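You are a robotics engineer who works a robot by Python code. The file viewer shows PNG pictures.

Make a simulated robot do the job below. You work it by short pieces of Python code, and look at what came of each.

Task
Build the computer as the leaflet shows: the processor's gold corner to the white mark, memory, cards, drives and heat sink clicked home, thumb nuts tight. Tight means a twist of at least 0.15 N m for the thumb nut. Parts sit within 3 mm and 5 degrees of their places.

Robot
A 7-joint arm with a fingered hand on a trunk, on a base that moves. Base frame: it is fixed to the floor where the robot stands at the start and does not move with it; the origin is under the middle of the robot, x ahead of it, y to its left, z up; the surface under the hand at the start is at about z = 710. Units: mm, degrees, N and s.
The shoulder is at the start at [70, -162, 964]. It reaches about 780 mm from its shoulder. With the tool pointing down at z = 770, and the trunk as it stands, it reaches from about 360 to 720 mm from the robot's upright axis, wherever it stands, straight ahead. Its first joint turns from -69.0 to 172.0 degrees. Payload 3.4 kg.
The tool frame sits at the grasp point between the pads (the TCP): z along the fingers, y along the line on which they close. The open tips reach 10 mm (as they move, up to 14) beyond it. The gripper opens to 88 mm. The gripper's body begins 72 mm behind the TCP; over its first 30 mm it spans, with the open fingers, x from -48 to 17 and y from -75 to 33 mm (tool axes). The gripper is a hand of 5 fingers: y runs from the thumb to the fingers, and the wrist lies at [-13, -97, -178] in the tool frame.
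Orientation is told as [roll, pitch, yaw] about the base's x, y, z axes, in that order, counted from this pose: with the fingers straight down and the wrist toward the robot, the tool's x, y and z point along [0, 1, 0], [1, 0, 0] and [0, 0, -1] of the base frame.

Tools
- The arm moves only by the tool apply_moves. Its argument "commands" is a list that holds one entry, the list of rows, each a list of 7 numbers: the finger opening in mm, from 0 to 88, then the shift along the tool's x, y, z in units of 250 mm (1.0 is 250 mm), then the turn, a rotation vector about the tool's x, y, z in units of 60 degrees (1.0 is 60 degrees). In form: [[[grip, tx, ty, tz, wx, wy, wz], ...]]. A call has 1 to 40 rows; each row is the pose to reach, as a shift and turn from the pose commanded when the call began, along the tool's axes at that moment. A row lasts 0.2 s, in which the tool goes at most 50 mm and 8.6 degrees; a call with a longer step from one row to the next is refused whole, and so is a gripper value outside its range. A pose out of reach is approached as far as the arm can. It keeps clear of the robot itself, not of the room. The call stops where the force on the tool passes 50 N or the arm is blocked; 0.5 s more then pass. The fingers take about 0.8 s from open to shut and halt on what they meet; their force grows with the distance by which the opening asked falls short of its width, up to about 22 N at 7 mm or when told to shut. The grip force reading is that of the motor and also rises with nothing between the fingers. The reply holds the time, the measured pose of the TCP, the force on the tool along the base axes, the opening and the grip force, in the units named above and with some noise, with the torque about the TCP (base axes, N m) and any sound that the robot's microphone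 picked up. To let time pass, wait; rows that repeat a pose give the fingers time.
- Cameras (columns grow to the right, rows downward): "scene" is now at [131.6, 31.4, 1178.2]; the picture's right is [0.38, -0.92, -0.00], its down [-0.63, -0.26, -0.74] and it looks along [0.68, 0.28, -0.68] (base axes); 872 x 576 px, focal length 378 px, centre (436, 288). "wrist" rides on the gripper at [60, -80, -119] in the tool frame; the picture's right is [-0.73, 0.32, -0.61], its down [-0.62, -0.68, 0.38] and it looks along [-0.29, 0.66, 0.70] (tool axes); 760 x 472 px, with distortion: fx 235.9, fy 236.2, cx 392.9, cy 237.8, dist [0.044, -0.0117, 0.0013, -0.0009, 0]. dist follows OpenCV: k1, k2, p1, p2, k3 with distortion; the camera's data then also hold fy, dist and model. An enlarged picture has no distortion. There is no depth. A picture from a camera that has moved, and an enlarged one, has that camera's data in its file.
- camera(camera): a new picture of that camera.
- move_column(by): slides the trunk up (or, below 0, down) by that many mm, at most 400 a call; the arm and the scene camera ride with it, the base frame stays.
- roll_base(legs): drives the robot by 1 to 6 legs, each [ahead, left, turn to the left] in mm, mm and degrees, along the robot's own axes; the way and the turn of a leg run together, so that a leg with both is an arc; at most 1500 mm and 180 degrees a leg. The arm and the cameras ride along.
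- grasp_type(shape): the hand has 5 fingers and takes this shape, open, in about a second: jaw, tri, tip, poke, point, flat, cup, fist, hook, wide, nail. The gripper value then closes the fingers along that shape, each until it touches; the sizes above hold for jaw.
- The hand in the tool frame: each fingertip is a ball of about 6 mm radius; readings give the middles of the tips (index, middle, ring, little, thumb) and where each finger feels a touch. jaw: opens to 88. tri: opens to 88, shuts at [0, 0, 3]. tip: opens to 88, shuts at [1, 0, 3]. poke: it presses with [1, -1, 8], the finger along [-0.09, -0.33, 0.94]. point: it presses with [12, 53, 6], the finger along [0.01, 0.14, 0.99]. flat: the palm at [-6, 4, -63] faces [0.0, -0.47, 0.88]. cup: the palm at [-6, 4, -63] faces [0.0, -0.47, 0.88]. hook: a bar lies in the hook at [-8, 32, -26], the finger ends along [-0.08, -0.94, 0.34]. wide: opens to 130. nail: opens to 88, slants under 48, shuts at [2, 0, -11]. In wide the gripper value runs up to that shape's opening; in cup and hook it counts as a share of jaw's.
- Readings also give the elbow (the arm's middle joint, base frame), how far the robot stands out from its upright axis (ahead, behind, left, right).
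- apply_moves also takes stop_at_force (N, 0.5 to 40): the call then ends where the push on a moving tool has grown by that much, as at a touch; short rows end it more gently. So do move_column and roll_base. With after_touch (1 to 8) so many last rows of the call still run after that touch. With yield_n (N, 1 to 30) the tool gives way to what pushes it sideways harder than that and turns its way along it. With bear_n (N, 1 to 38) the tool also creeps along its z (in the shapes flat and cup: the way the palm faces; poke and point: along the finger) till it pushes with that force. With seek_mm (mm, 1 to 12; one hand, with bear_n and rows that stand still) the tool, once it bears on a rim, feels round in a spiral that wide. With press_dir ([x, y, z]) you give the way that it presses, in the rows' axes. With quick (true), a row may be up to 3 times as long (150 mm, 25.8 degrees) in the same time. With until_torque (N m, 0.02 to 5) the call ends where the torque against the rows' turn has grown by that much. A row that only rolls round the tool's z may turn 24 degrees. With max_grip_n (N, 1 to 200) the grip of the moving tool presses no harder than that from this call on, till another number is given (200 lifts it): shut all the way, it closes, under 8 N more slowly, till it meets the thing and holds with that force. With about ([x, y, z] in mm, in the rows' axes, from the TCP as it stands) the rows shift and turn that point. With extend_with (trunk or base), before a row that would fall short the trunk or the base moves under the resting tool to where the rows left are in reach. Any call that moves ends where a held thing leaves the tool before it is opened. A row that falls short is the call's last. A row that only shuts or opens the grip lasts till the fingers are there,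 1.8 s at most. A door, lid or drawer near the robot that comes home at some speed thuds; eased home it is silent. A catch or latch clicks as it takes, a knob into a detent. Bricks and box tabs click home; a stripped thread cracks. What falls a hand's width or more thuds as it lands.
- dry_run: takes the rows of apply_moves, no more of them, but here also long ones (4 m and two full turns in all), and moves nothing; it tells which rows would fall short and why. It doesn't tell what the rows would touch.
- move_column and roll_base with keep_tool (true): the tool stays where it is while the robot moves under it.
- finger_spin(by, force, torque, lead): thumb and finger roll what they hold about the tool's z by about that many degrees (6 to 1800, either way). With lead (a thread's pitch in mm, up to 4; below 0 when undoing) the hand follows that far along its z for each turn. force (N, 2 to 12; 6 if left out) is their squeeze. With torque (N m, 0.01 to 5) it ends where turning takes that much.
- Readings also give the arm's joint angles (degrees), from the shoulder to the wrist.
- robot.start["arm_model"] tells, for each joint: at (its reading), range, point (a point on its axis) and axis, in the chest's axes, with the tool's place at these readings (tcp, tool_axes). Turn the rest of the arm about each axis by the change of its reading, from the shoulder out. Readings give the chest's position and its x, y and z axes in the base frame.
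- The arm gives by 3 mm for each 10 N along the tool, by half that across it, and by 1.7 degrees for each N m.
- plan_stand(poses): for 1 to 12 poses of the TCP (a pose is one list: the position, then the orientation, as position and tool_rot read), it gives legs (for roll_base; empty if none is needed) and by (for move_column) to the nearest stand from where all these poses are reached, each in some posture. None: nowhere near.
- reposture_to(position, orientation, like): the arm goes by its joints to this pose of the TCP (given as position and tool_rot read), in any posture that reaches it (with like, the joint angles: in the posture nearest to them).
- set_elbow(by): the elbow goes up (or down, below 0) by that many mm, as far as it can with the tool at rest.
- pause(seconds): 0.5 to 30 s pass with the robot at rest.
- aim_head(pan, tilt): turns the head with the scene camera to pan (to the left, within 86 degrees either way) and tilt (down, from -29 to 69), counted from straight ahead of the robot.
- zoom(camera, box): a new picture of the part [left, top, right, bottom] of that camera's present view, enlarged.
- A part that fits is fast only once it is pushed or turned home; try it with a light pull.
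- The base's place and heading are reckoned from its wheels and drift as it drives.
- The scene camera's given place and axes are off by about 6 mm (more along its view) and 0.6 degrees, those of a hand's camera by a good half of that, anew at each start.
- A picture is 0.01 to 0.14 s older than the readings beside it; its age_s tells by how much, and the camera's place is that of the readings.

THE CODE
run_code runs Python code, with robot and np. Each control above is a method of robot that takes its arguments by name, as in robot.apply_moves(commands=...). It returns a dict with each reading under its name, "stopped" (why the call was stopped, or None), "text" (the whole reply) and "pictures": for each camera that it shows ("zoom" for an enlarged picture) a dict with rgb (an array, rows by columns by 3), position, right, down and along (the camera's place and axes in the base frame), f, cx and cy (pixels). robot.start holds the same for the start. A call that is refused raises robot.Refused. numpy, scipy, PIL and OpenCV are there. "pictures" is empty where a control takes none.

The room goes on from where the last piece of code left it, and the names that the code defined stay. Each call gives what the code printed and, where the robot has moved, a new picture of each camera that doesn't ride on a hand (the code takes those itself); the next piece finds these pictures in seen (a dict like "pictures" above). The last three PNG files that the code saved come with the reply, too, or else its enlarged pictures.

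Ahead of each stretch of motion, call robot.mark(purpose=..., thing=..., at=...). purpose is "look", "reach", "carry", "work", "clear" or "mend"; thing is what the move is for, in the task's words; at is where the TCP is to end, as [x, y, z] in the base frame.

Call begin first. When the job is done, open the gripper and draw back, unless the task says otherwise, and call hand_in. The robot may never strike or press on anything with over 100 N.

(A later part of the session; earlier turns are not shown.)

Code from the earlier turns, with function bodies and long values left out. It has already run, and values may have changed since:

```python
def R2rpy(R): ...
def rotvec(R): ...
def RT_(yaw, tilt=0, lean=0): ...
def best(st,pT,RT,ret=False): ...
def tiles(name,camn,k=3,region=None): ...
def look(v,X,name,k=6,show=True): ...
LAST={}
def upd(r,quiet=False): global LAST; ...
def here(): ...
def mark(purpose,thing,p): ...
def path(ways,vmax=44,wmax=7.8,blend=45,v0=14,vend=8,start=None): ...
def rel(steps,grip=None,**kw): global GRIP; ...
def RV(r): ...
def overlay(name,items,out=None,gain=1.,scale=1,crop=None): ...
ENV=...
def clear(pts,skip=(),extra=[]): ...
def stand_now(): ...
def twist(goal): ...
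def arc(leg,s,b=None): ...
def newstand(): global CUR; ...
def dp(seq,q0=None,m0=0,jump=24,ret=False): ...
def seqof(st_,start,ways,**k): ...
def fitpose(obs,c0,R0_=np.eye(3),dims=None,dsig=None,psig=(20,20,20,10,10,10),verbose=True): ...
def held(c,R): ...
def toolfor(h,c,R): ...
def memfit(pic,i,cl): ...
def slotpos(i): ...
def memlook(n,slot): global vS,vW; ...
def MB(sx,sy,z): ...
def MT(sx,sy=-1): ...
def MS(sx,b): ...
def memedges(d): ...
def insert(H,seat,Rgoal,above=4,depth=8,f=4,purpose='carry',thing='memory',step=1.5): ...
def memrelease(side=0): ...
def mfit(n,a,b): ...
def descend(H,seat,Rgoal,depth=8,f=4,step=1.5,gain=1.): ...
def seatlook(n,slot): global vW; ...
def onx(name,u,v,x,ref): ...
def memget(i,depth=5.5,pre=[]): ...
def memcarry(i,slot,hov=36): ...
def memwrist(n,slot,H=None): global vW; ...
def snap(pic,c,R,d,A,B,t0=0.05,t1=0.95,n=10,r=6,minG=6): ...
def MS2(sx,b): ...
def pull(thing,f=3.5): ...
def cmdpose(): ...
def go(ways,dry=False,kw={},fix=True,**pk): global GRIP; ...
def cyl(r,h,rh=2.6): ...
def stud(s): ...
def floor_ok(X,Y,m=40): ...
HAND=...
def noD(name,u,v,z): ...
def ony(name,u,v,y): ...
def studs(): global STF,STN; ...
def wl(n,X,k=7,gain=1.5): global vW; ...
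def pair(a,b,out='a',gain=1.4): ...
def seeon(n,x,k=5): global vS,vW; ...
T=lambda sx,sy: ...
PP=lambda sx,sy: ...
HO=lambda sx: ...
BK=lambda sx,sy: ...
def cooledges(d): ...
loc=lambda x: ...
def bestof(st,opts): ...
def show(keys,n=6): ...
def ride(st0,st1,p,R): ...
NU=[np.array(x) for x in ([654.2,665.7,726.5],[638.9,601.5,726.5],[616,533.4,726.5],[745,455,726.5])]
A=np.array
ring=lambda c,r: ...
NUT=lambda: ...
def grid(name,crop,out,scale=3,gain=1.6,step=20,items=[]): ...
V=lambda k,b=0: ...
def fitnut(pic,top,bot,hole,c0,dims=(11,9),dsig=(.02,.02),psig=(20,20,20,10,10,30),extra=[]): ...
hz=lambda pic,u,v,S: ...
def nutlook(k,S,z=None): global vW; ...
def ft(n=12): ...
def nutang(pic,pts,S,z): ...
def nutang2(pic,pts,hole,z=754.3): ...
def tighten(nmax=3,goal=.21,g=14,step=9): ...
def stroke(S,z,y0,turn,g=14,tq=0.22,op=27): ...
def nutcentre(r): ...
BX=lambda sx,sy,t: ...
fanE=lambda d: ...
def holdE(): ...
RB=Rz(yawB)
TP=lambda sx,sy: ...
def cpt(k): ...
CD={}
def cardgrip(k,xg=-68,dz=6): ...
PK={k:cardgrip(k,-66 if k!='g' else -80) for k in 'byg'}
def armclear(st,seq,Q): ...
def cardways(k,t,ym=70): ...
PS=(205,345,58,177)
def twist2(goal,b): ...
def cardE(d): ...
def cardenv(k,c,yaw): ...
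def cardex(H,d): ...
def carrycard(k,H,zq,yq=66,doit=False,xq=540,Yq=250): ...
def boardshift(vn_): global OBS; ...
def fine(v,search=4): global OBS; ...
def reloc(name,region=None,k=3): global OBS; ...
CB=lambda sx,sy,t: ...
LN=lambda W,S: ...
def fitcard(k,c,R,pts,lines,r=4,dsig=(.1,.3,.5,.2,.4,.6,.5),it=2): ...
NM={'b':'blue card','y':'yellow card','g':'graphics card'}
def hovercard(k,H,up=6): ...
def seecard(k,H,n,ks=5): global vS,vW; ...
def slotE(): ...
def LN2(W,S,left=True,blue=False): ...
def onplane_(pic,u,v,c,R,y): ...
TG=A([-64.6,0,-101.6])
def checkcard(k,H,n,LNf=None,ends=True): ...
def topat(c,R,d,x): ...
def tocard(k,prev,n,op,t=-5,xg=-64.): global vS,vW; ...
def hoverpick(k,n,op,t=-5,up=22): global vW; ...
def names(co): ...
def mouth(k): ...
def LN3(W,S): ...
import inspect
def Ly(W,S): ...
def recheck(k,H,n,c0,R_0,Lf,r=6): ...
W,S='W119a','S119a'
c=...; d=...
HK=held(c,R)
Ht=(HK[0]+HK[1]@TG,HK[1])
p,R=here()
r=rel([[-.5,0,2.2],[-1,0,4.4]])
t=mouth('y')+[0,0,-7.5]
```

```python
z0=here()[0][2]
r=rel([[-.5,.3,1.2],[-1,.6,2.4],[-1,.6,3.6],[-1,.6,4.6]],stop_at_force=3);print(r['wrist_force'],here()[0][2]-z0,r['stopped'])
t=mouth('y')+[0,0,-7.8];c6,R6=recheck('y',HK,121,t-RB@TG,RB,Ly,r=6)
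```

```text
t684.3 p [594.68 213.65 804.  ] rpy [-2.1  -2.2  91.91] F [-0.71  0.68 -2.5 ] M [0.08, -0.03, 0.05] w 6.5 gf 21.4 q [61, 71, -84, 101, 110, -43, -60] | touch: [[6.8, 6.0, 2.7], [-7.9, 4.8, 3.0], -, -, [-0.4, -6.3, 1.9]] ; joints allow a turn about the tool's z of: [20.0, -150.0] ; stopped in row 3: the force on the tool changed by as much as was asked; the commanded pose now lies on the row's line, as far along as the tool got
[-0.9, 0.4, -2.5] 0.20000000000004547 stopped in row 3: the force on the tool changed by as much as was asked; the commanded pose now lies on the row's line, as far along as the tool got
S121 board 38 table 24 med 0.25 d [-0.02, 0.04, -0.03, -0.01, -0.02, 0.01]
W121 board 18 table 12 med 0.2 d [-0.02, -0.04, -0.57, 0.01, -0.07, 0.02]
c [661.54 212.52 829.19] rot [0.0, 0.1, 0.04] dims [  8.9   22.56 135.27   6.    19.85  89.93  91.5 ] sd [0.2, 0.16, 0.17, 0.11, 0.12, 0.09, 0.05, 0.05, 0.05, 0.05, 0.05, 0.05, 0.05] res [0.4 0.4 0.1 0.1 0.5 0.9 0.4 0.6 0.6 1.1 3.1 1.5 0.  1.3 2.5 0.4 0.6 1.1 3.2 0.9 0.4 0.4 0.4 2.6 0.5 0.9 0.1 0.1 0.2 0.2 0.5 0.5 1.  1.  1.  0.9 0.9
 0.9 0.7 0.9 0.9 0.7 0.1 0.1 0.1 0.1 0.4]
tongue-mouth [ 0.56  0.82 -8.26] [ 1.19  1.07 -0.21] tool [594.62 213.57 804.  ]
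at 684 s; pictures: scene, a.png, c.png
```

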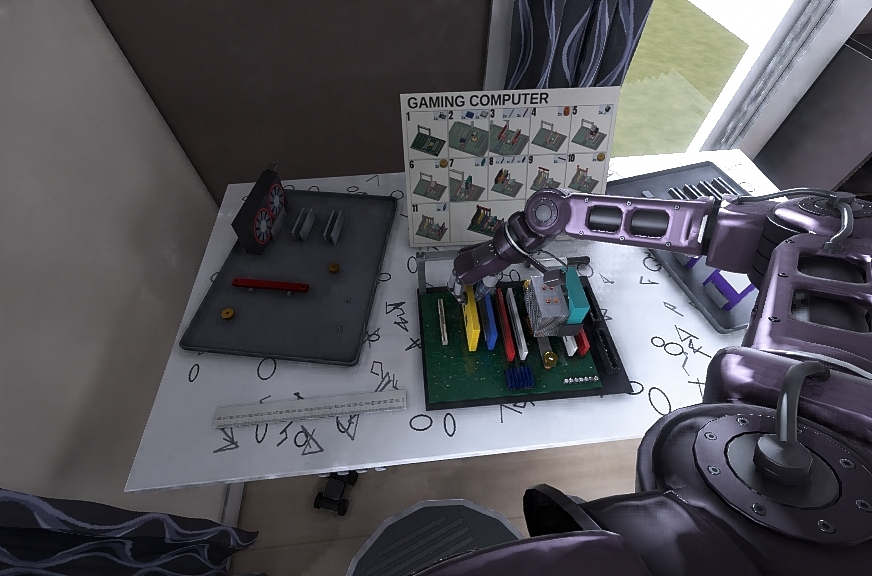

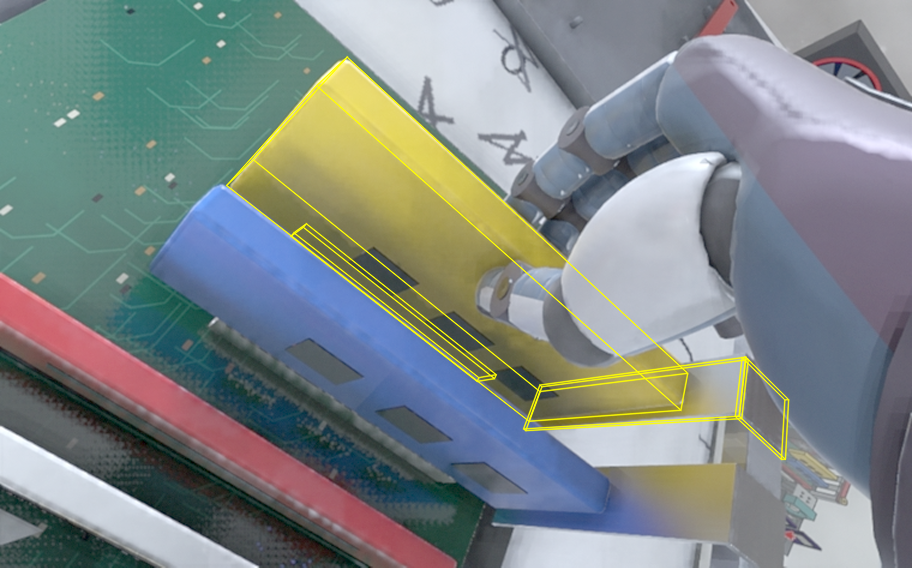

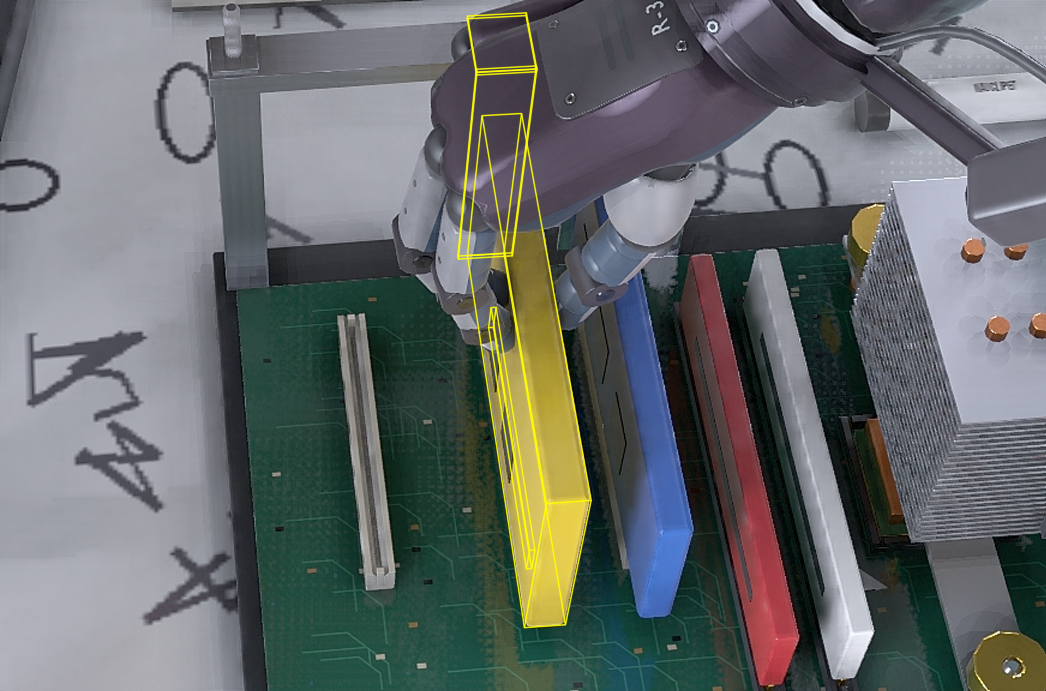

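```python
ENV['cy']=([593,214.2,740],0,[136,12,72]);ENV['ky']=([671,213,715],0,[22,18,116])
print(HAND)
pg=cardgrip('g',-74);print(pg)
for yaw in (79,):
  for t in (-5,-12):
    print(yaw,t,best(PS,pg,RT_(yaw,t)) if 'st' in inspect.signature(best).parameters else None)
```

```text
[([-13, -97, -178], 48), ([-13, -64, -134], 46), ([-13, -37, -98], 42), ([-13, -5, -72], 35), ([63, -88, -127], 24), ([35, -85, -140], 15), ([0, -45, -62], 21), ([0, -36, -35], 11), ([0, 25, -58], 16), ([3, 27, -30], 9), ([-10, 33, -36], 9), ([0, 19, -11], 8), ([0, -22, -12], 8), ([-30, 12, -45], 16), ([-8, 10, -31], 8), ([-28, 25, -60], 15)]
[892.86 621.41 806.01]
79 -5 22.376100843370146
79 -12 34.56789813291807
at 684 s; pictures: none, as the robot has not moved
```

```python
k='g';p0,R_=here();mid_=A([565,250,860]);Rm=RT_(66,-5);st0=stand_now();leg=twist(PS[:3])
ways=[(p0+[-2,0,30],R_,26),(mid_,Rm,52)];rd=[ride(st0,tuple(arc(leg,s))+(177,),mid_,Rm) for s in np.linspace(0,1,25)]
cl=clear(rd);print(clear(path(ways,blend=14),skip=('cy',)),cl,np.round(rd[-1][0]),leg)
assert min([v[0] for v in cl.values()]+[99])>12
mark('clear',NM['y'],mid_);rel([[0,0,0]],grip=26);go(ways,blend=14,v0=8)
PK[k]=cardgrip(k,-74);mark('reach',NM[k],PK[k])
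r=robot.roll_base(legs=[twist(PS[:3])]);newstand();upd(r)
r=upd(robot.aim_head(pan=-48,tilt=50),True);vS=reloc('S122',(0,150,872,576))
look(vS,CD['g'][0]+CD['g'][1]@[-80,0,-45],'S122a',5,False);overlay('S122a',[(CD['g'][0],CD['g'][1],cardE(CD['g'][2]))],'a',1.7)
```

```text
{'cb': (35, 12), 'ky': (37, 13)} {} [587. 593. 867.] [107.06552841628658, -17.878790607617784, 38.094137433746354]
t685.6 p [595.31 213.43 804.2 ] rpy [-2.1  -2.1  92.01] F [-0.34  0.23 -0.9 ] M [0.01, -0.05, 0.02] w 25.4 gf 0.1 q [61, 71, -84, 101, 110, -43, -60] | mean force: [-0.08, 0.49, -0.63] ; joints allow a turn about the tool's z of: [20.0, -150.0]
t687.5 p [565.39 251.17 859.4 ] rpy [-4.7  -0.2  65.61] F [-0.36 -0.4   0.5 ] M [0.03, 0.01, 0.04] w 51.8 gf 0.1 q [65, 74, -83, 127, 61, -44, 13] | joints allow a turn about the tool's z of: [50.0, -200.0]
t689.7 p [585.5  594.76 860.2 ] rpy [ -4.9   -0.1  104.11] F [ 0.37 -0.45 -0.2 ] M [-0.03, 0.01, -0.01] w 51.8 gf 0.1 q [65, 74, -83, 127, 61, -45, 13] | 
S122 board 0 table 17 med 0.12 d [-0.0, -0.0, -0.0, 0.01, 0.0, -0.0]
base [205.44 344.88  57.84] tool [587.59 591.74 860.  ] [ -4.9   -0.1  103.64]
at 691 s; pictures: scene, a.png
```

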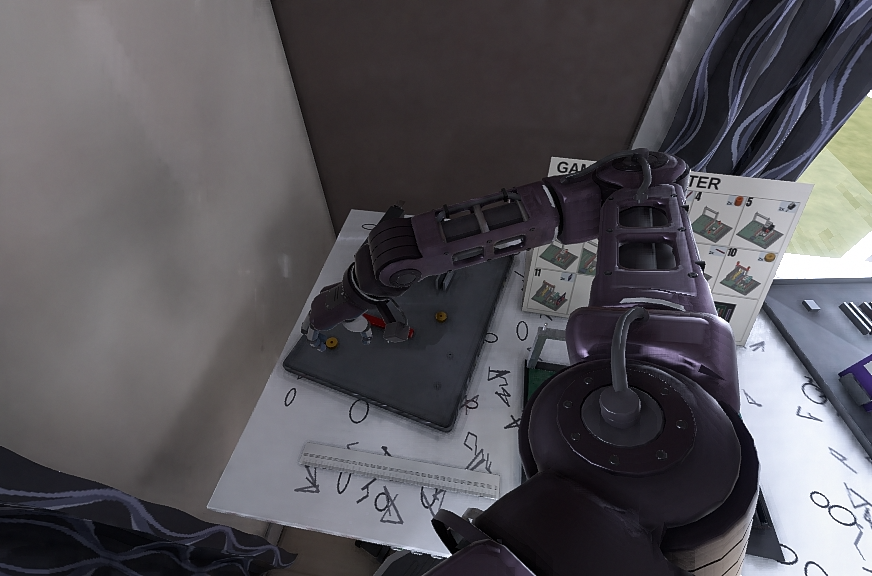

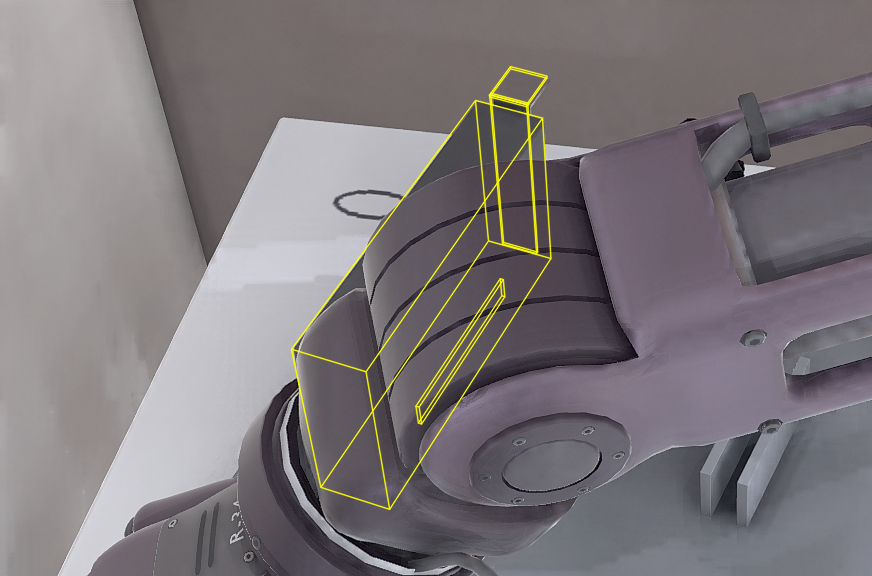

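```python
hoverpick('g',123,56,t=-5,up=24)
```

```text
{}
t694.1 p [893.69 620.45 831.2 ] rpy [-5.1   0.   79.24] F [-0.36  0.77  0.4 ] M [0.0, 0.01, 0.03] w 56.4 gf 0.0 q [66, 54, -71, 45, 101, -47, -43] | joints allow a turn about the tool's z of: [10.0, -10.0]
W123 board 0 table 0 med None d [0.0, 0.0, 0.0, 0.0, 0.0, 0.0]
at 694 s; pictures: scene, a.png
```

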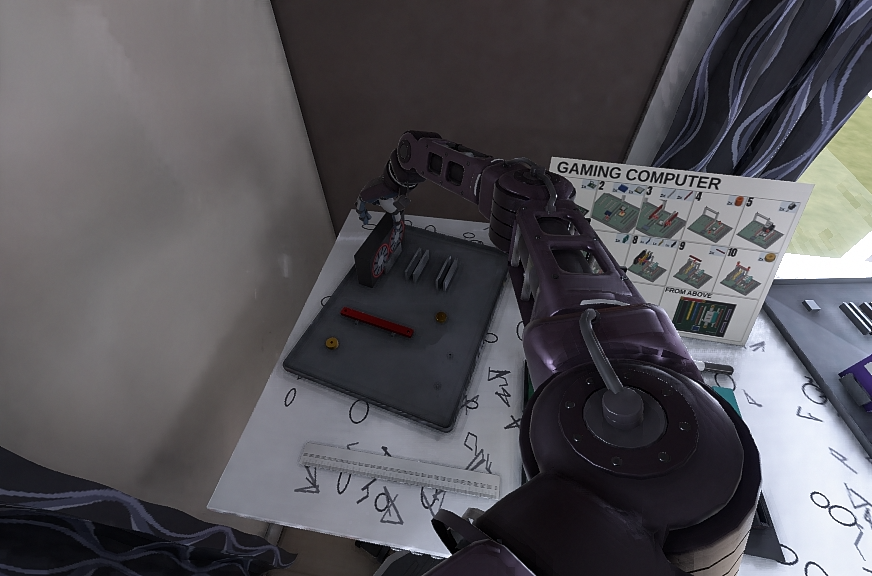

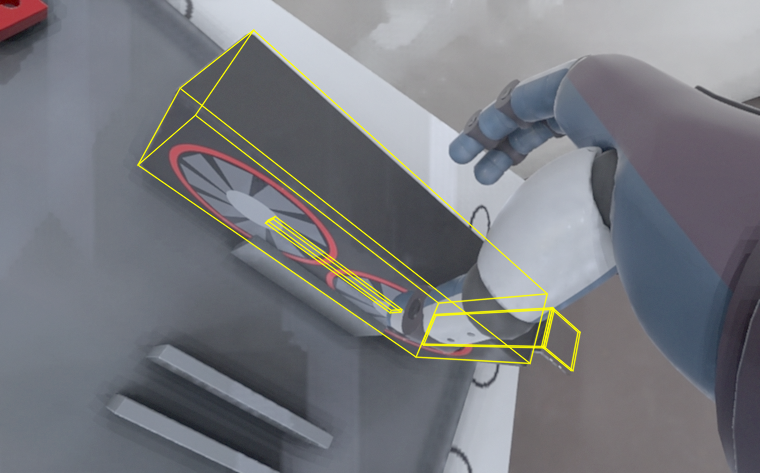

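```python
vS=tiles('S123','scene',3,(150,150,600,520));fine(vS)
look(vS,CD['g'][0]+CD['g'][1]@[-80,0,-45],'S123a',6,False);overlay('S123a',[(CD['g'][0],CD['g'][1],cardE(CD['g'][2]))],'a',2.2,1.3)
look(vS,A([714,595,727.]),'S123bar',9,False);look(vS,NU[0],'S123nu1',20,False);look(vS,NU[3],'S123nu4',20,False)
look(vS,CD['g'][0]+CD['g'][1]@[-110,0,-92],'S123b',12,False);grid('S123b',(0,0,872,576),'b',1.3,3.0)
grid('S123bar',(0,0,872,576),'c',1.3,2.0)
```

```text
S123 board 0 table 17 med 0.08 d [-0.0, -0.01, -0.01, 0.01, -0.0, 0.0]
at 694 s; pictures: a.png, b.png, c.png
```

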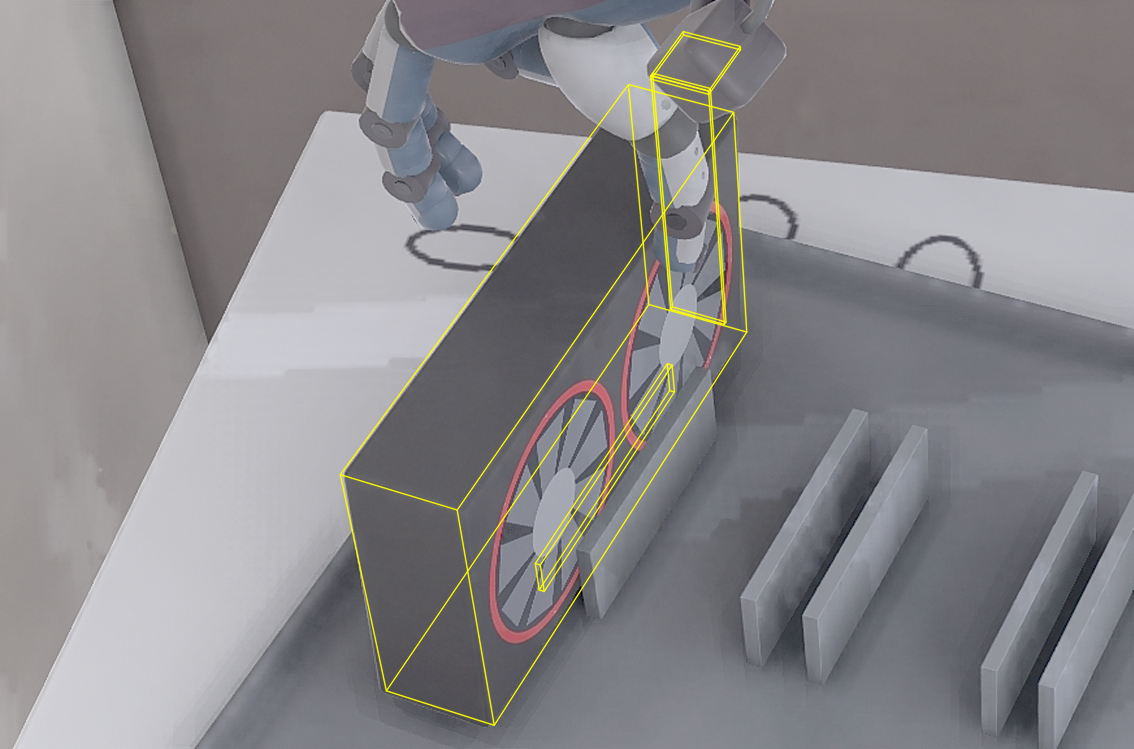

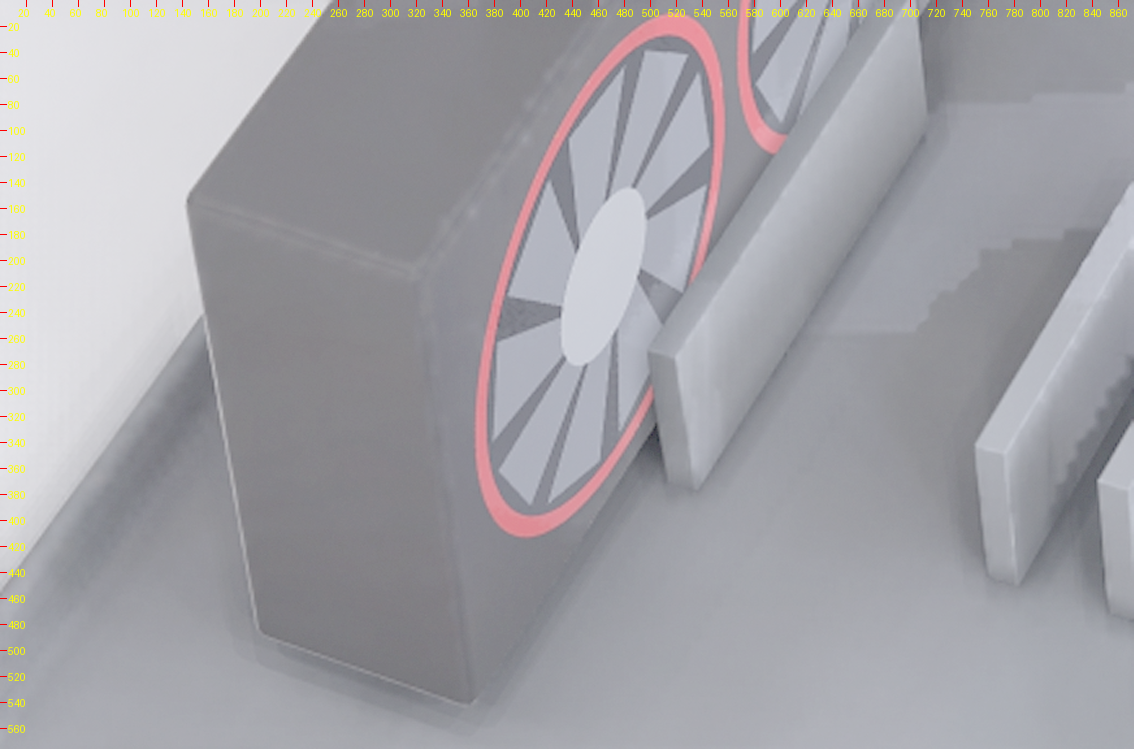

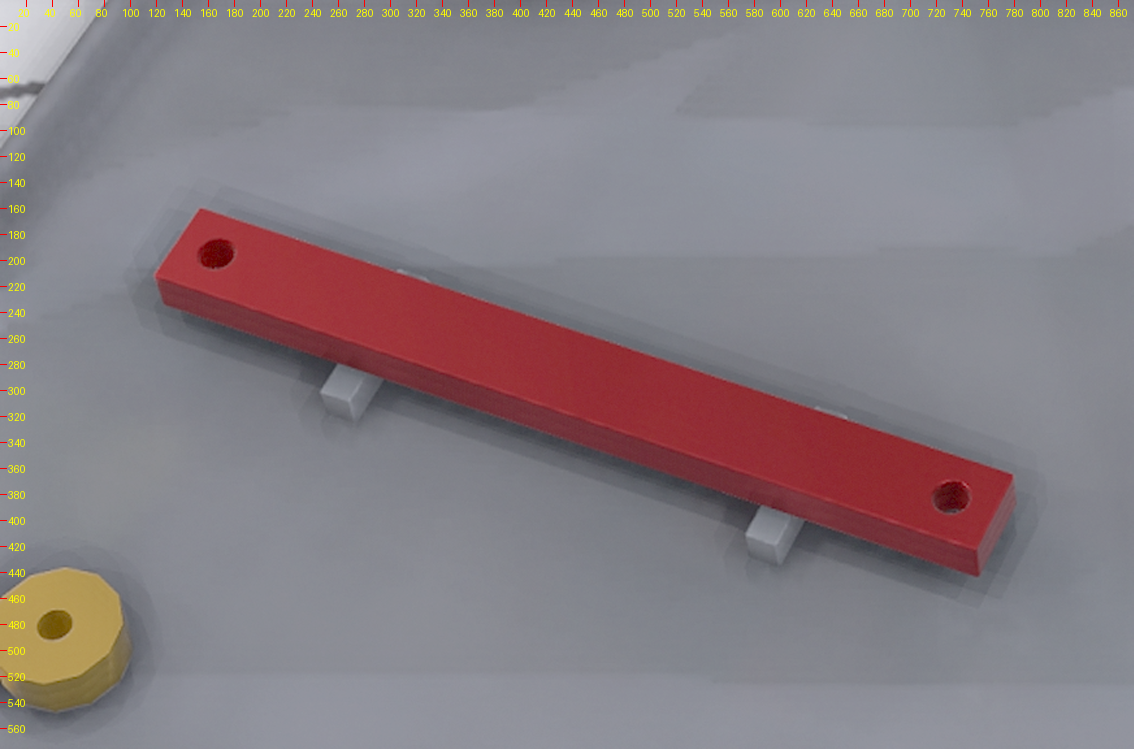

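```python
PK['g']=cardgrip('g',-75,8);Ra=RT_(78.8,-5)
mark('reach',NM['g'],PK['g']);r=go([(PK['g'],Ra,48)],vend=5,vmax=14,kw=dict(stop_at_force=6))
r=rel([[0,0,0]]*2,grip=0,max_grip_n=16);print(r['fingertips'])
HK=held(CD['g'][0],CD['g'][1]);print(HK[0])
```

```text
t695.6 p [891.09 623.29 803.5 ] rpy [-4.8   0.1  78.74] F [ 0.62 -0.33 -0.3 ] M [0.01, -0.0, -0.01] w 48.3 gf 0.1 q [64, 51, -69, 40, 102, -45, -47] | joints allow a turn about the tool's z of: [10.0, 0.0]
t697.5 p [892.32 621.99 804.3 ] rpy [-4.9   0.   78.64] F [ 0.38  1.03 -0.5 ] M [0.02, -0.04, -0.05] w 26.5 gf 16.2 q [63, 51, -69, 40, 102, -45, -46] | mean force: [-0.02, 0.21, 0.07] ; touch: [[8.3, 16.7, 3.2], [-8.1, 16.2, 2.7], -, -, [0.3, -18.5, 2.4]] ; joints allow a turn about the tool's z of: [10.0, 0.0]
[[8.2, 19.3, 2.9], [-6.2, 18.8, 3.0], [-20.8, -6.2, -51.6], [-31.1, -6.3, -57.4], [-0.1, -21.8, 1.8]]
[-75.5   -0.32  -6.38]
at 698 s; pictures: scene
```

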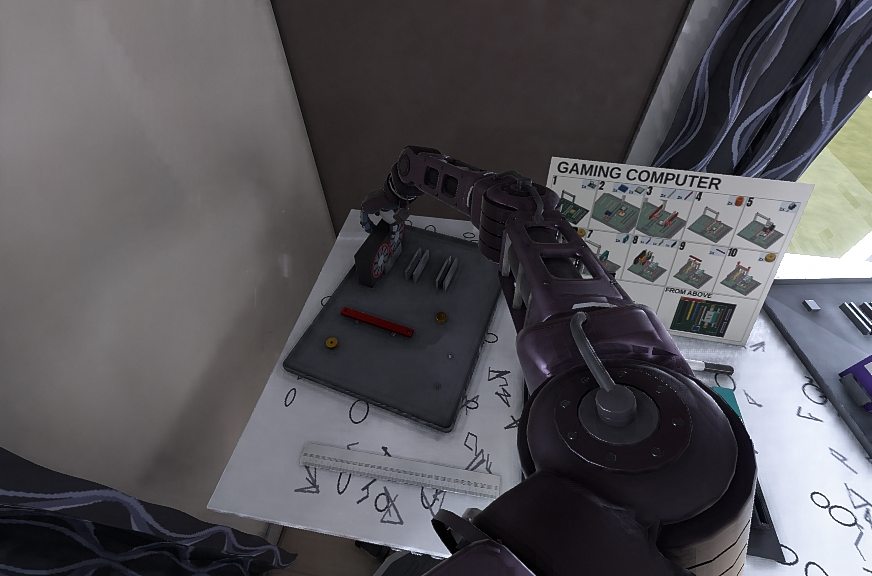

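```python
carrycard('g',HK,zq=868,xq=540,Yq=300,yq=72)
carrycard('g',HK,zq=868,xq=545,Yq=290,yq=70)
```

```text
[540. 616. 860.] [ -4.9    0.   109.84] lift {} ride {'postL': (37, 31)} dp 14.213061289912897 99 [162.28 309.49  38.92]
[550. 611. 860.] [ -4.9    0.   107.84] lift {} ride {'postL': (32, 31), 'rail': (38, 35), 'cy': (35, 23)} dp 14.332411052904257 99 [162.28 309.49  38.92]
at 698 s; pictures: none, as the robot has not moved
```

```python
carrycard('g',HK,zq=868,xq=542,Yq=295,yq=71,doit=True)
r=upd(robot.aim_head(pan=-25,tilt=54),True);vS=reloc('S124',(0,150,872,576))
c1,R1=seecard('g',HK,124,ks=4)
overlay('W124a',[(c1,R1,cardE(CD['g'][2]))],'a',1.9,1.3);overlay('S124a',[(c1,R1,cardE(CD['g'][2]))],'c',1.5,1.6)
```

```text
[544. 613. 860.] [ -4.9    0.   108.84] lift {} ride {'postL': (35, 31)} dp 14.152005035600979 99 [162.28 309.49  38.92]
t701.2 p [542.79 613.74 860.7 ] rpy [ -4.4   -0.1  108.94] F [-0.41  0.04 -4.9 ] M [-0.01, -0.04, 0.03] w 24.9 gf 15.9 q [66, 68, -83, 130, 59, -49, 16] | touch: [[7.5, 16.6, 4.2], [-7.1, 16.3, 3.6], -, -, [-0.1, -18.6, 2.1]] ; joints allow a turn about the tool's z of: [40.0, -210.0]
[[6.9, 18.5, 4.0], [-7.2, 18.4, 4.0], [-20.9, -4.2, -54.1], [-30.5, -4.6, -59.3], [-0.1, -22.2, 2.9]]
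t703.5 p [543.07 291.16 859.5 ] rpy [-4.5  -0.1  70.94] F [-0.38 -0.18 -5.1 ] M [-0.03, -0.02, 0.0] w 24.9 gf 15.9 q [66, 68, -83, 130, 59, -49, 16] | touch: [[7.1, 16.0, 3.9], [-6.6, 16.2, 3.8], -, -, [-0.2, -18.4, 2.6]]
[[6.9, 18.5, 4.0], [-7.2, 18.4, 4.0], [-20.9, -4.2, -54.1], [-30.5, -4.6, -59.3], [-0.1, -22.2, 2.9]]
S124 board 33 table 23 med 0.2 d [-0.0, 0.01, 0.01, -0.03, 0.01, -0.0]
base [105.44 291.23  20.66] tool [543.21 294.82 859.7 ] [-4.5  -0.1  71.26]
S124 board 32 table 23 med 0.16 d [0.0, 0.01, 0.02, -0.02, 0.0, -0.0]
W124 board 23 table 9 med 0.3 d [-0.33, 0.26, 0.44, 0.04, -0.05, -0.01]
at 705 s; pictures: scene, a.png, c.png
```

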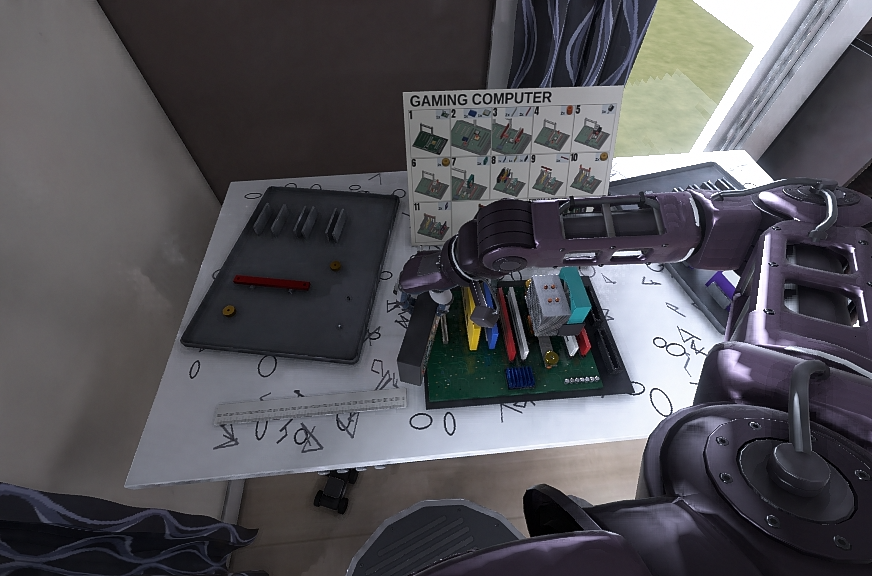

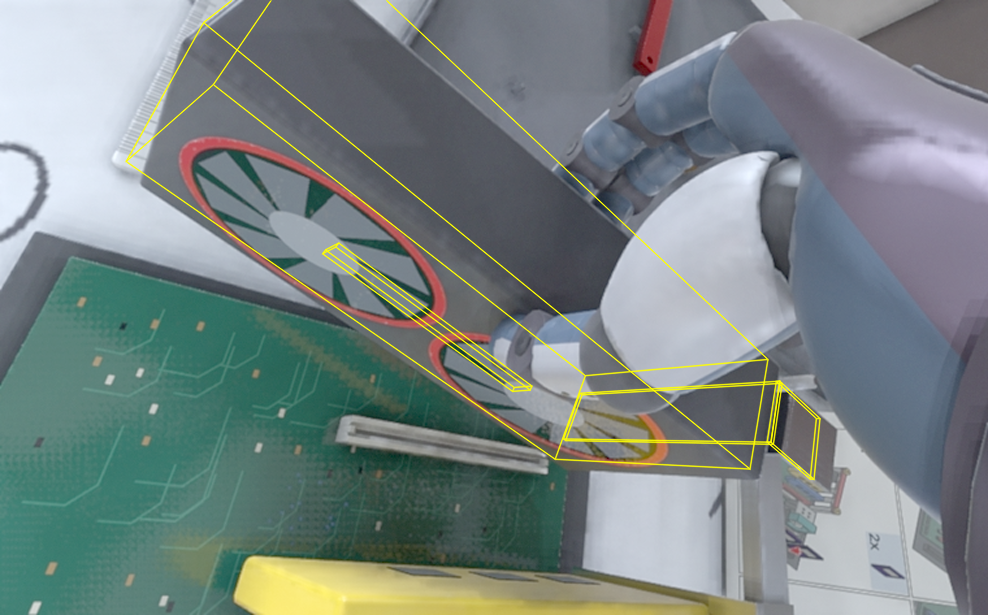

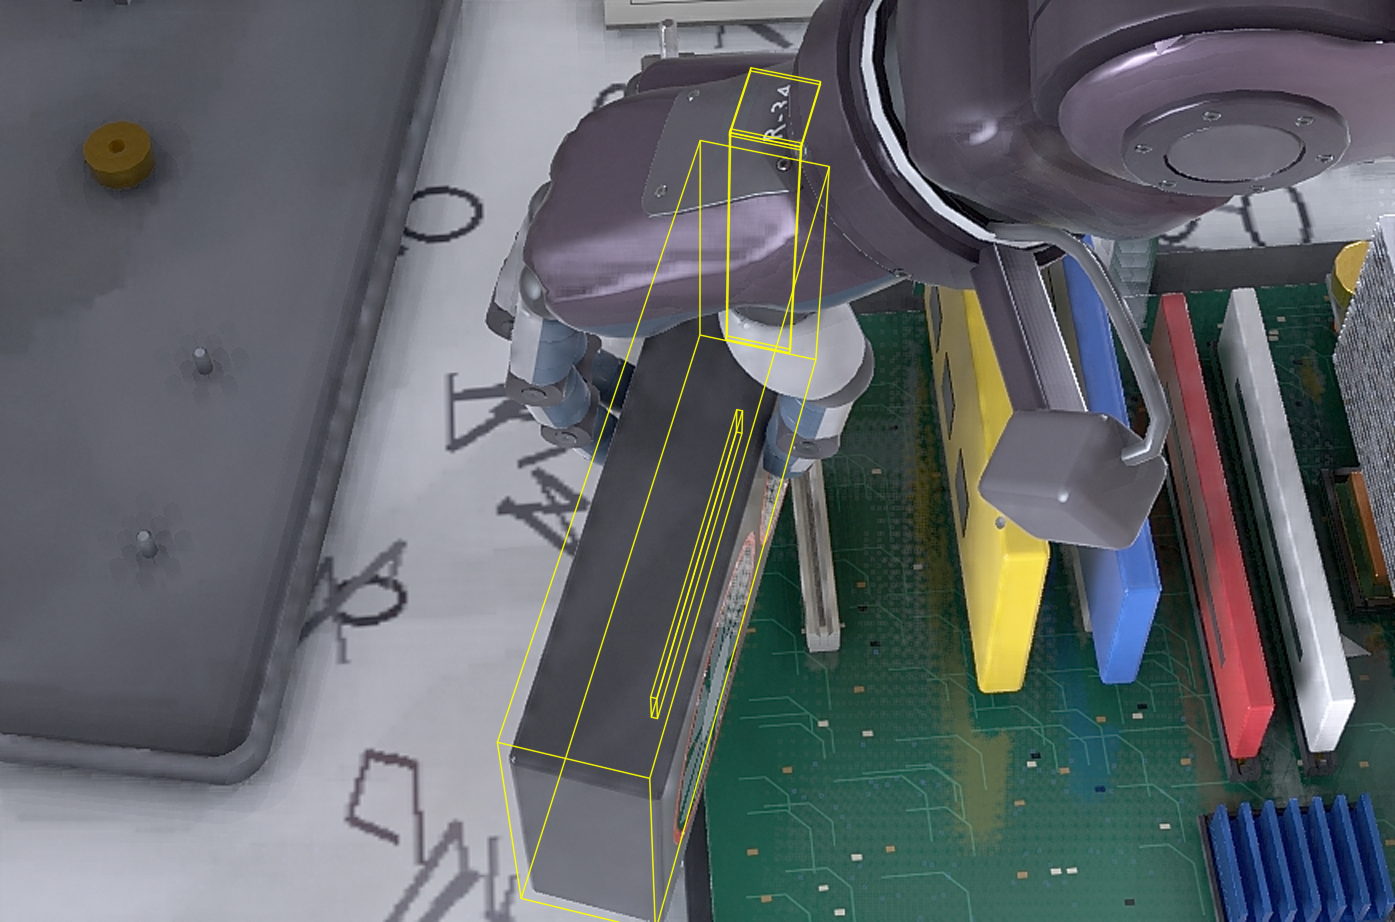

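```python
W,S='W124a','S124a'
pts=[(W,141/1.3,183/1.3,CB(-1,-1,0)),(W,555/1.3,470/1.3,CB(1,-1,0)),(W,826/1.3,484/1.3,cpt('FR')),(W,836/1.3,428/1.3,cpt('FL')),(S,510/1.6,758/1.6,CB(-1,1,1)),(S,530/1.6,891/1.6,CB(-1,1,0))]
c,R,d=fitpose(pts,c1,R1,dims=CD['g'][2],dsig=[.05]*7)
def Lg(W,S): return [(W,CB(-1,-1,0),CB(1,-1,0),.03,.45),(W,CB(-1,-1,0),CB(1,-1,0),.55,.97),(W,CB(-1,1,1),CB(1,1,1),.1,.33),(W,CB(-1,-1,0),CB(-1,-1,1),.1,.9),(W,CB(1,-1,0),CB(1,-1,1),.1,.9),(W,cpt('NR'),cpt('FR'),.15,.85),(W,cpt('FL'),cpt('FR'),.2,.8),
(S,CB(-1,1,1),CB(1,1,1),.03,.33),(S,CB(-1,1,0),CB(-1,1,1),.1,.9),(S,CB(-1,1,0),CB(-1,-1,0),.1,.7),(S,CB(-1,1,1),CB(-1,-1,1),.1,.8),(S,CB(-1,-1,0),CB(1,-1,0),.05,.45)]
c2,R2,d2=fitcard('g',c,R,[],Lg(W,S),r=6,it=4,dsig=(.1,.3,.6,.3,.5,.5,.5))
print(np.degrees(rotvec(R2@R1.T)),c2-c1)
overlay(W,[(c2,R2,cardE(d2))],'a',1.9,1.3);overlay(S,[(c2,R2,cardE(d2))],'c',1.5,1.6)
```

```text
c [613.08 268.24 875.3 ] rot [-0.46, -3.74, -0.59] dims [  8.99  21.94 168.54  16.48   5.33  89.57  89.  ] sd [0.42, 0.26, 0.37, 0.24, 0.29, 0.15, 0.05, 0.05, 0.05, 0.05, 0.05, 0.05, 0.05] res [ 3.  24.6  8.6  4.2  2.6  1.8]
c [611.74 267.96 876.93] rot [0.02, -0.01, 0.01] dims [  9.05  22.14 168.47  16.26   4.85  90.63  89.  ] sd [0.52, 0.13, 0.34, 0.18, 0.15, 0.08, 0.1, 0.33, 0.45, 0.13, 0.43, 0.6, 0.5] res [0.  0.4 0.4 0.1 0.1 0.1 0.7 4.  0.2 0.2 2.4 1.5 0.8 0.1 0.4 0.8 0.4 0.8 0.4 0.1 2.8 1.3 0.  1.1 0.3 0.6 0.3 0.3 0.4 0.  0.5 0.  0.  0.  0.1 0.1 0.1
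 0.3 0.3 0.2 0.3 0.8 1.3 1.5 0.6 0.8 0.6 0.6 0.5 0.5 0.5 0.5 0.7 1.1 0.9 1.2 0.9 0.9]
[-0.63 -4.47 -0.72] [-2.9  -2.93  4.95]
at 705 s; pictures: a.png, c.png
```

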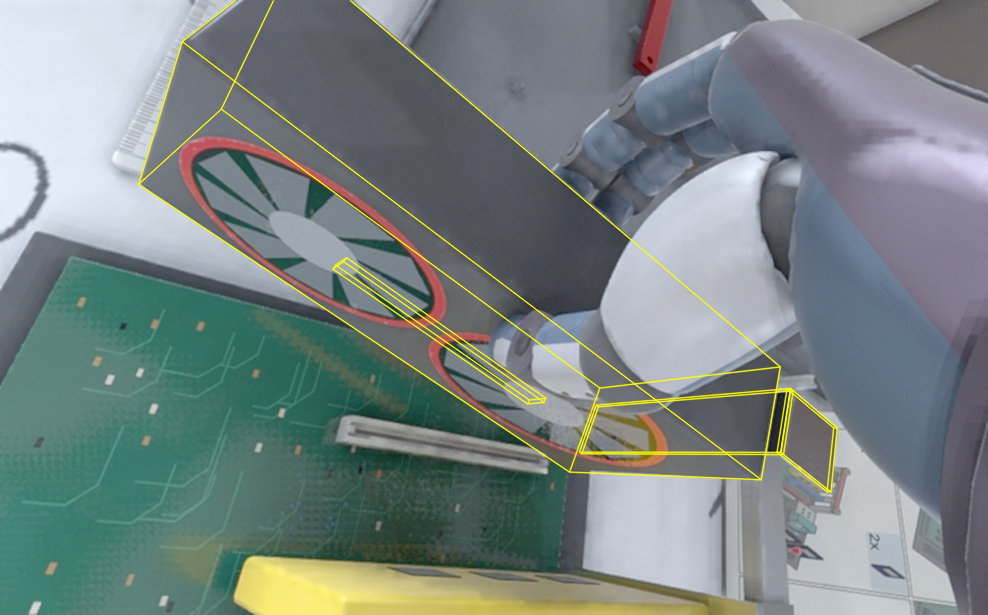

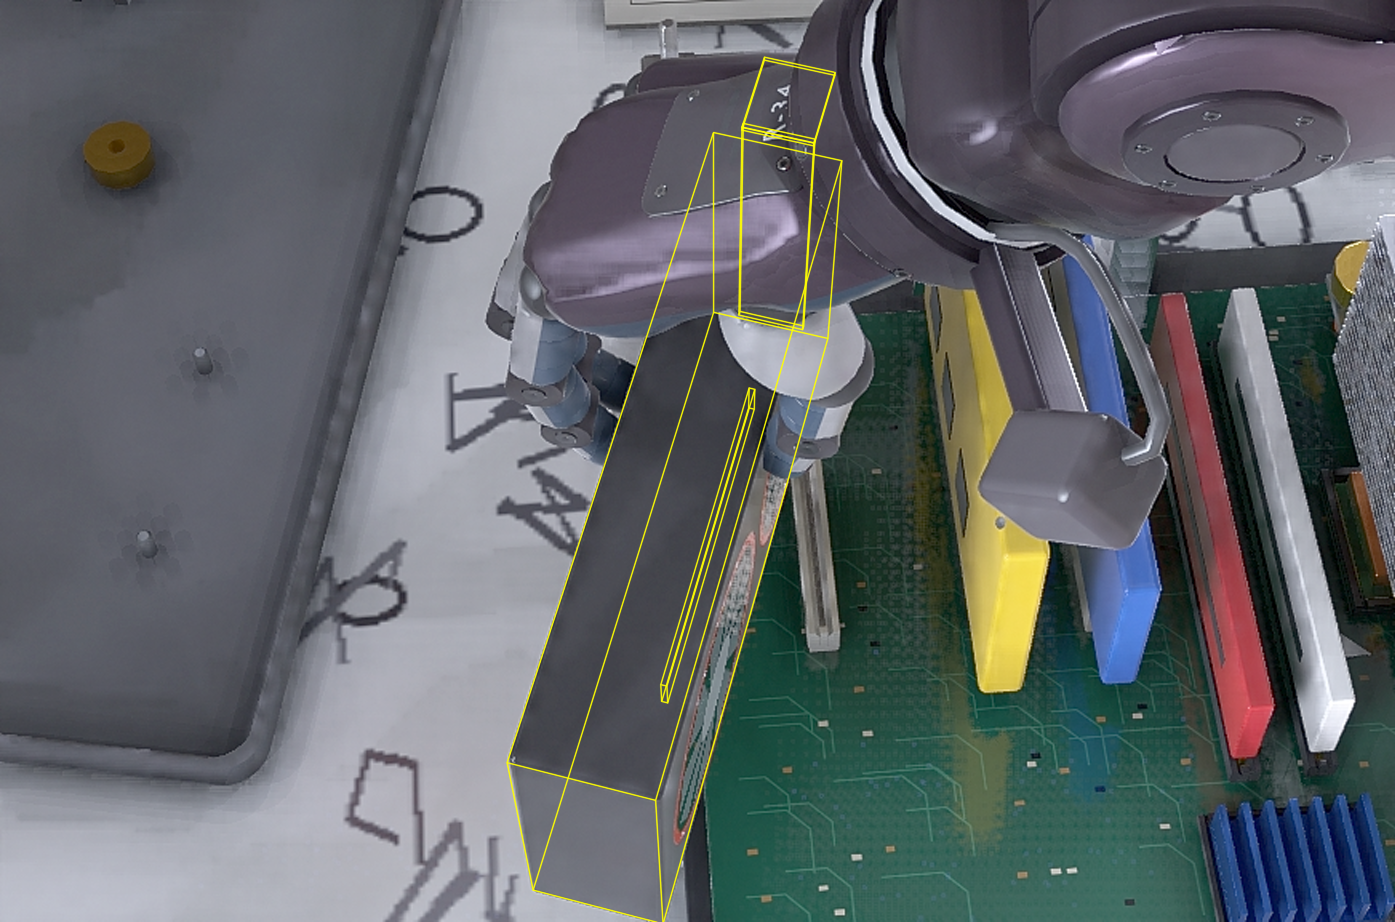

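```python
CD['g']=(CD['g'][0],CD['g'][1],d2.copy());HK=held(c2,R2);Ht=(HK[0]+HK[1]@TG,HK[1])
pt,Rt=toolfor(Ht,mouth('g')+[0,0,6.5],RB);print(pt,R2rpy(Rt))
ways=[(pt+[-8,2,22],Rt),(pt+[0,0,10],Rt),(pt,Rt)];pp=path(ways,blend=10,vend=4,vmax=26)
print(clear(pp,skip=('cg','kg'),extra=cardex(HK,d2)))
seq=seqof(stand_now(),here(),ways+[(pt-[0,0,16],Rt)]);print(dp(seq,A(LAST['joint angles'])))
mark('carry',NM['g'],pt-[0,0,14]);r=go(ways,blend=10,vend=4,vmax=26,kw=dict(max_grip_n=22))
c1,R1=seecard('g',HK,125,ks=5)
overlay('W125a',[(c1,R1,cardE(d2)),(mouth('g'),RB,slotE())],'a',1.9,1.3);overlay('S125a',[(c1,R1,cardE(d2)),(mouth('g'),RB,slotE())],'c',1.5,1.4)
```

```text
[585.13 263.3  832.78] [-0.63  2.14 90.27]
{'cy': (24, 23), 'postL': (15, 32), 'rail': (6, 38), 'ky': (26, 23)}
14.39716035321227
t706.3 p [586.14 263.48 831.8 ] rpy [-0.6   1.9  90.11] F [-0.09  0.35 -5.1 ] M [-0.0, -0.04, 0.02] w 22.9 gf 22.1 q [67, 66, -84, 108, 96, -48, -36] | touch: [[6.4, 16.3, 4.2], [-7.7, 15.7, 2.8], -, -, [0.2, -18.7, 3.6]] ; joints allow a turn about the tool's z of: [80.0, -150.0]
S125 board 28 table 22 med 0.21 d [0.0, 0.05, -0.07, -0.07, 0.04, 0.02]
W125 board 16 table 9 med 0.31 d [-0.3, 0.03, 0.26, 0.0, -0.03, 0.05]
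at 706 s; pictures: scene, a.png, c.png
```

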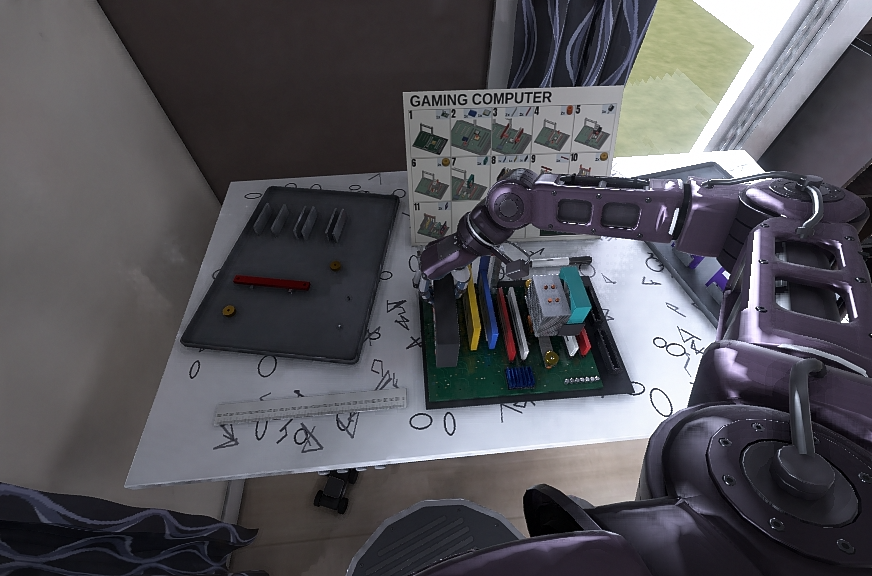

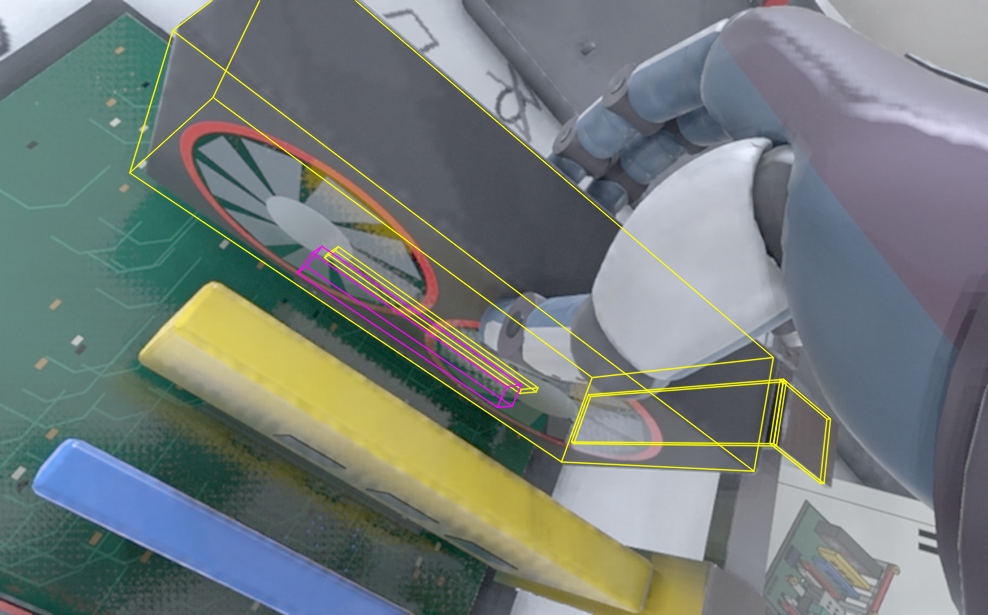

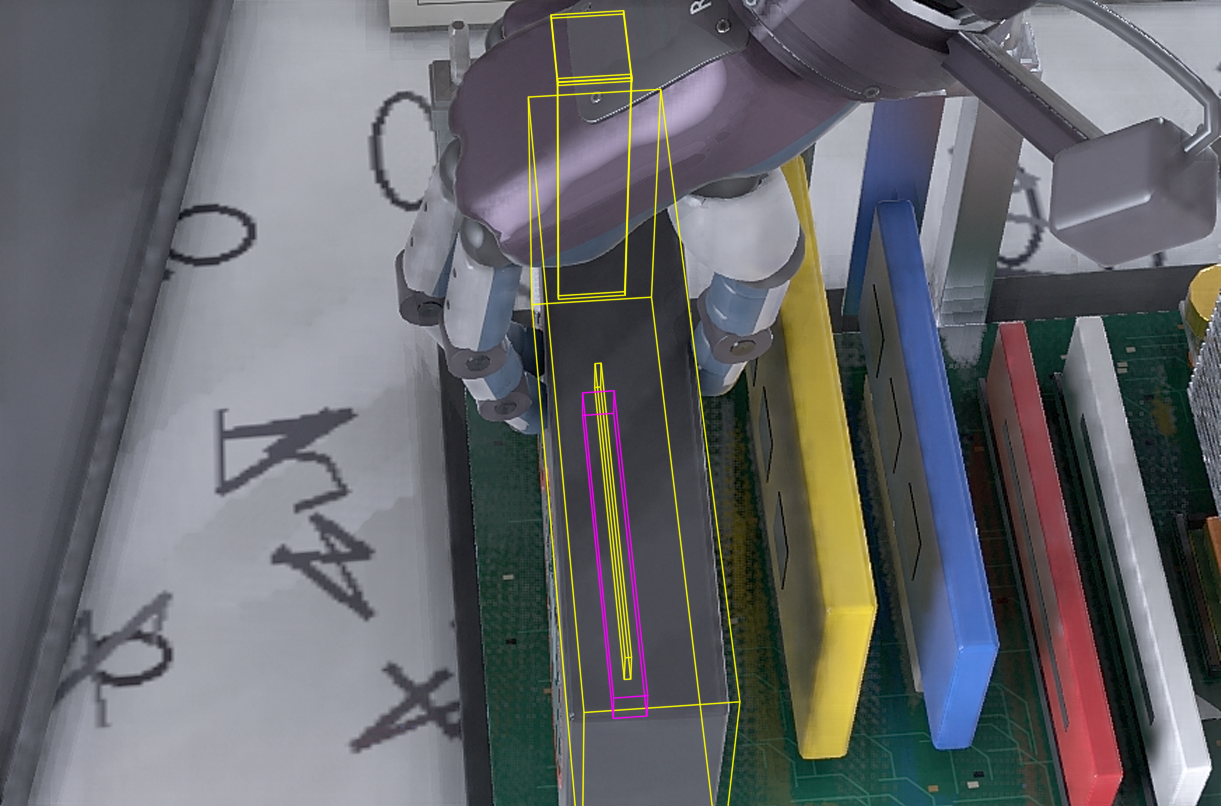

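```python
look(vS,c1+R1@[-100,0,-55],'S125a',5,False);W,S='W125a','S125a'
def Lg2(W,S): return [(W,CB(-1,-1,0),CB(1,-1,0),.03,.45),(W,CB(-1,-1,0),CB(1,-1,0),.55,.93),(W,CB(-1,1,1),CB(1,1,1),.1,.33),(W,CB(-1,-1,0),CB(-1,-1,1),.1,.9),(W,CB(1,-1,0),CB(1,-1,1),.1,.7),(W,cpt('NR'),cpt('FR'),.15,.85),(W,cpt('FL'),cpt('FR'),.2,.8),
(S,CB(-1,-1,1),CB(1,-1,1),.03,.33),(S,CB(-1,-1,0),CB(-1,-1,1),.1,.9),(S,CB(-1,1,0),CB(-1,-1,0),.2,.8),(S,CB(-1,1,1),CB(-1,-1,1),.1,.8),(S,CB(-1,1,0),CB(1,1,0),.03,.3)]
R_=RV([-1,-1,-.7])@R1;c_=(c1+R1@[-75,0,-13])-R_@[-75,0,-13]
c2,R2,dd=fitcard('g',c_,R_,[],Lg2(W,S),r=7,it=5,dsig=(.1,.2,.3,.15,.3,.4,.5))
print('tongue-mouth',c2+R2@TG-mouth('g'),np.degrees(rotvec(R2@RB.T)))
overlay(W,[(c2,R2,cardE(dd))],'a',1.9,1.3);overlay(S,[(c2,R2,cardE(dd))],'c',1.8,1.6)
```

```text
c [657.88 258.71 847.14] rot [0.14, 0.08, 0.08] dims [  9.13  22.41 167.5   16.76   4.78  92.2   89.  ] sd [0.88, 0.38, 0.62, 0.14, 0.19, 0.14, 0.13, 0.38, 0.75, 0.13, 0.3, 0.67, 0.5] res [2.6 1.9 2.  2.7 1.7 1.  1.3 1.1 0.1 1.  2.5 0.5 0.5 1.3 1.2 1.3 1.  0.7 0.8 0.  0.  0.5 0.5 0.5 0.1 2.2 0.4 0.  0.4 0.5 0.6 0.2 0.7 0.2 0.1 0.2 0.3
 0.4 0.3 0.5 0.1 0.3 0.5 0.9 0.7 0.5 0.5 0.4 0.6]
tongue-mouth [2.78 1.77 6.06] [ 0.87 -2.2  -1.46]
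at 706 s; pictures: a.png, c.png
```

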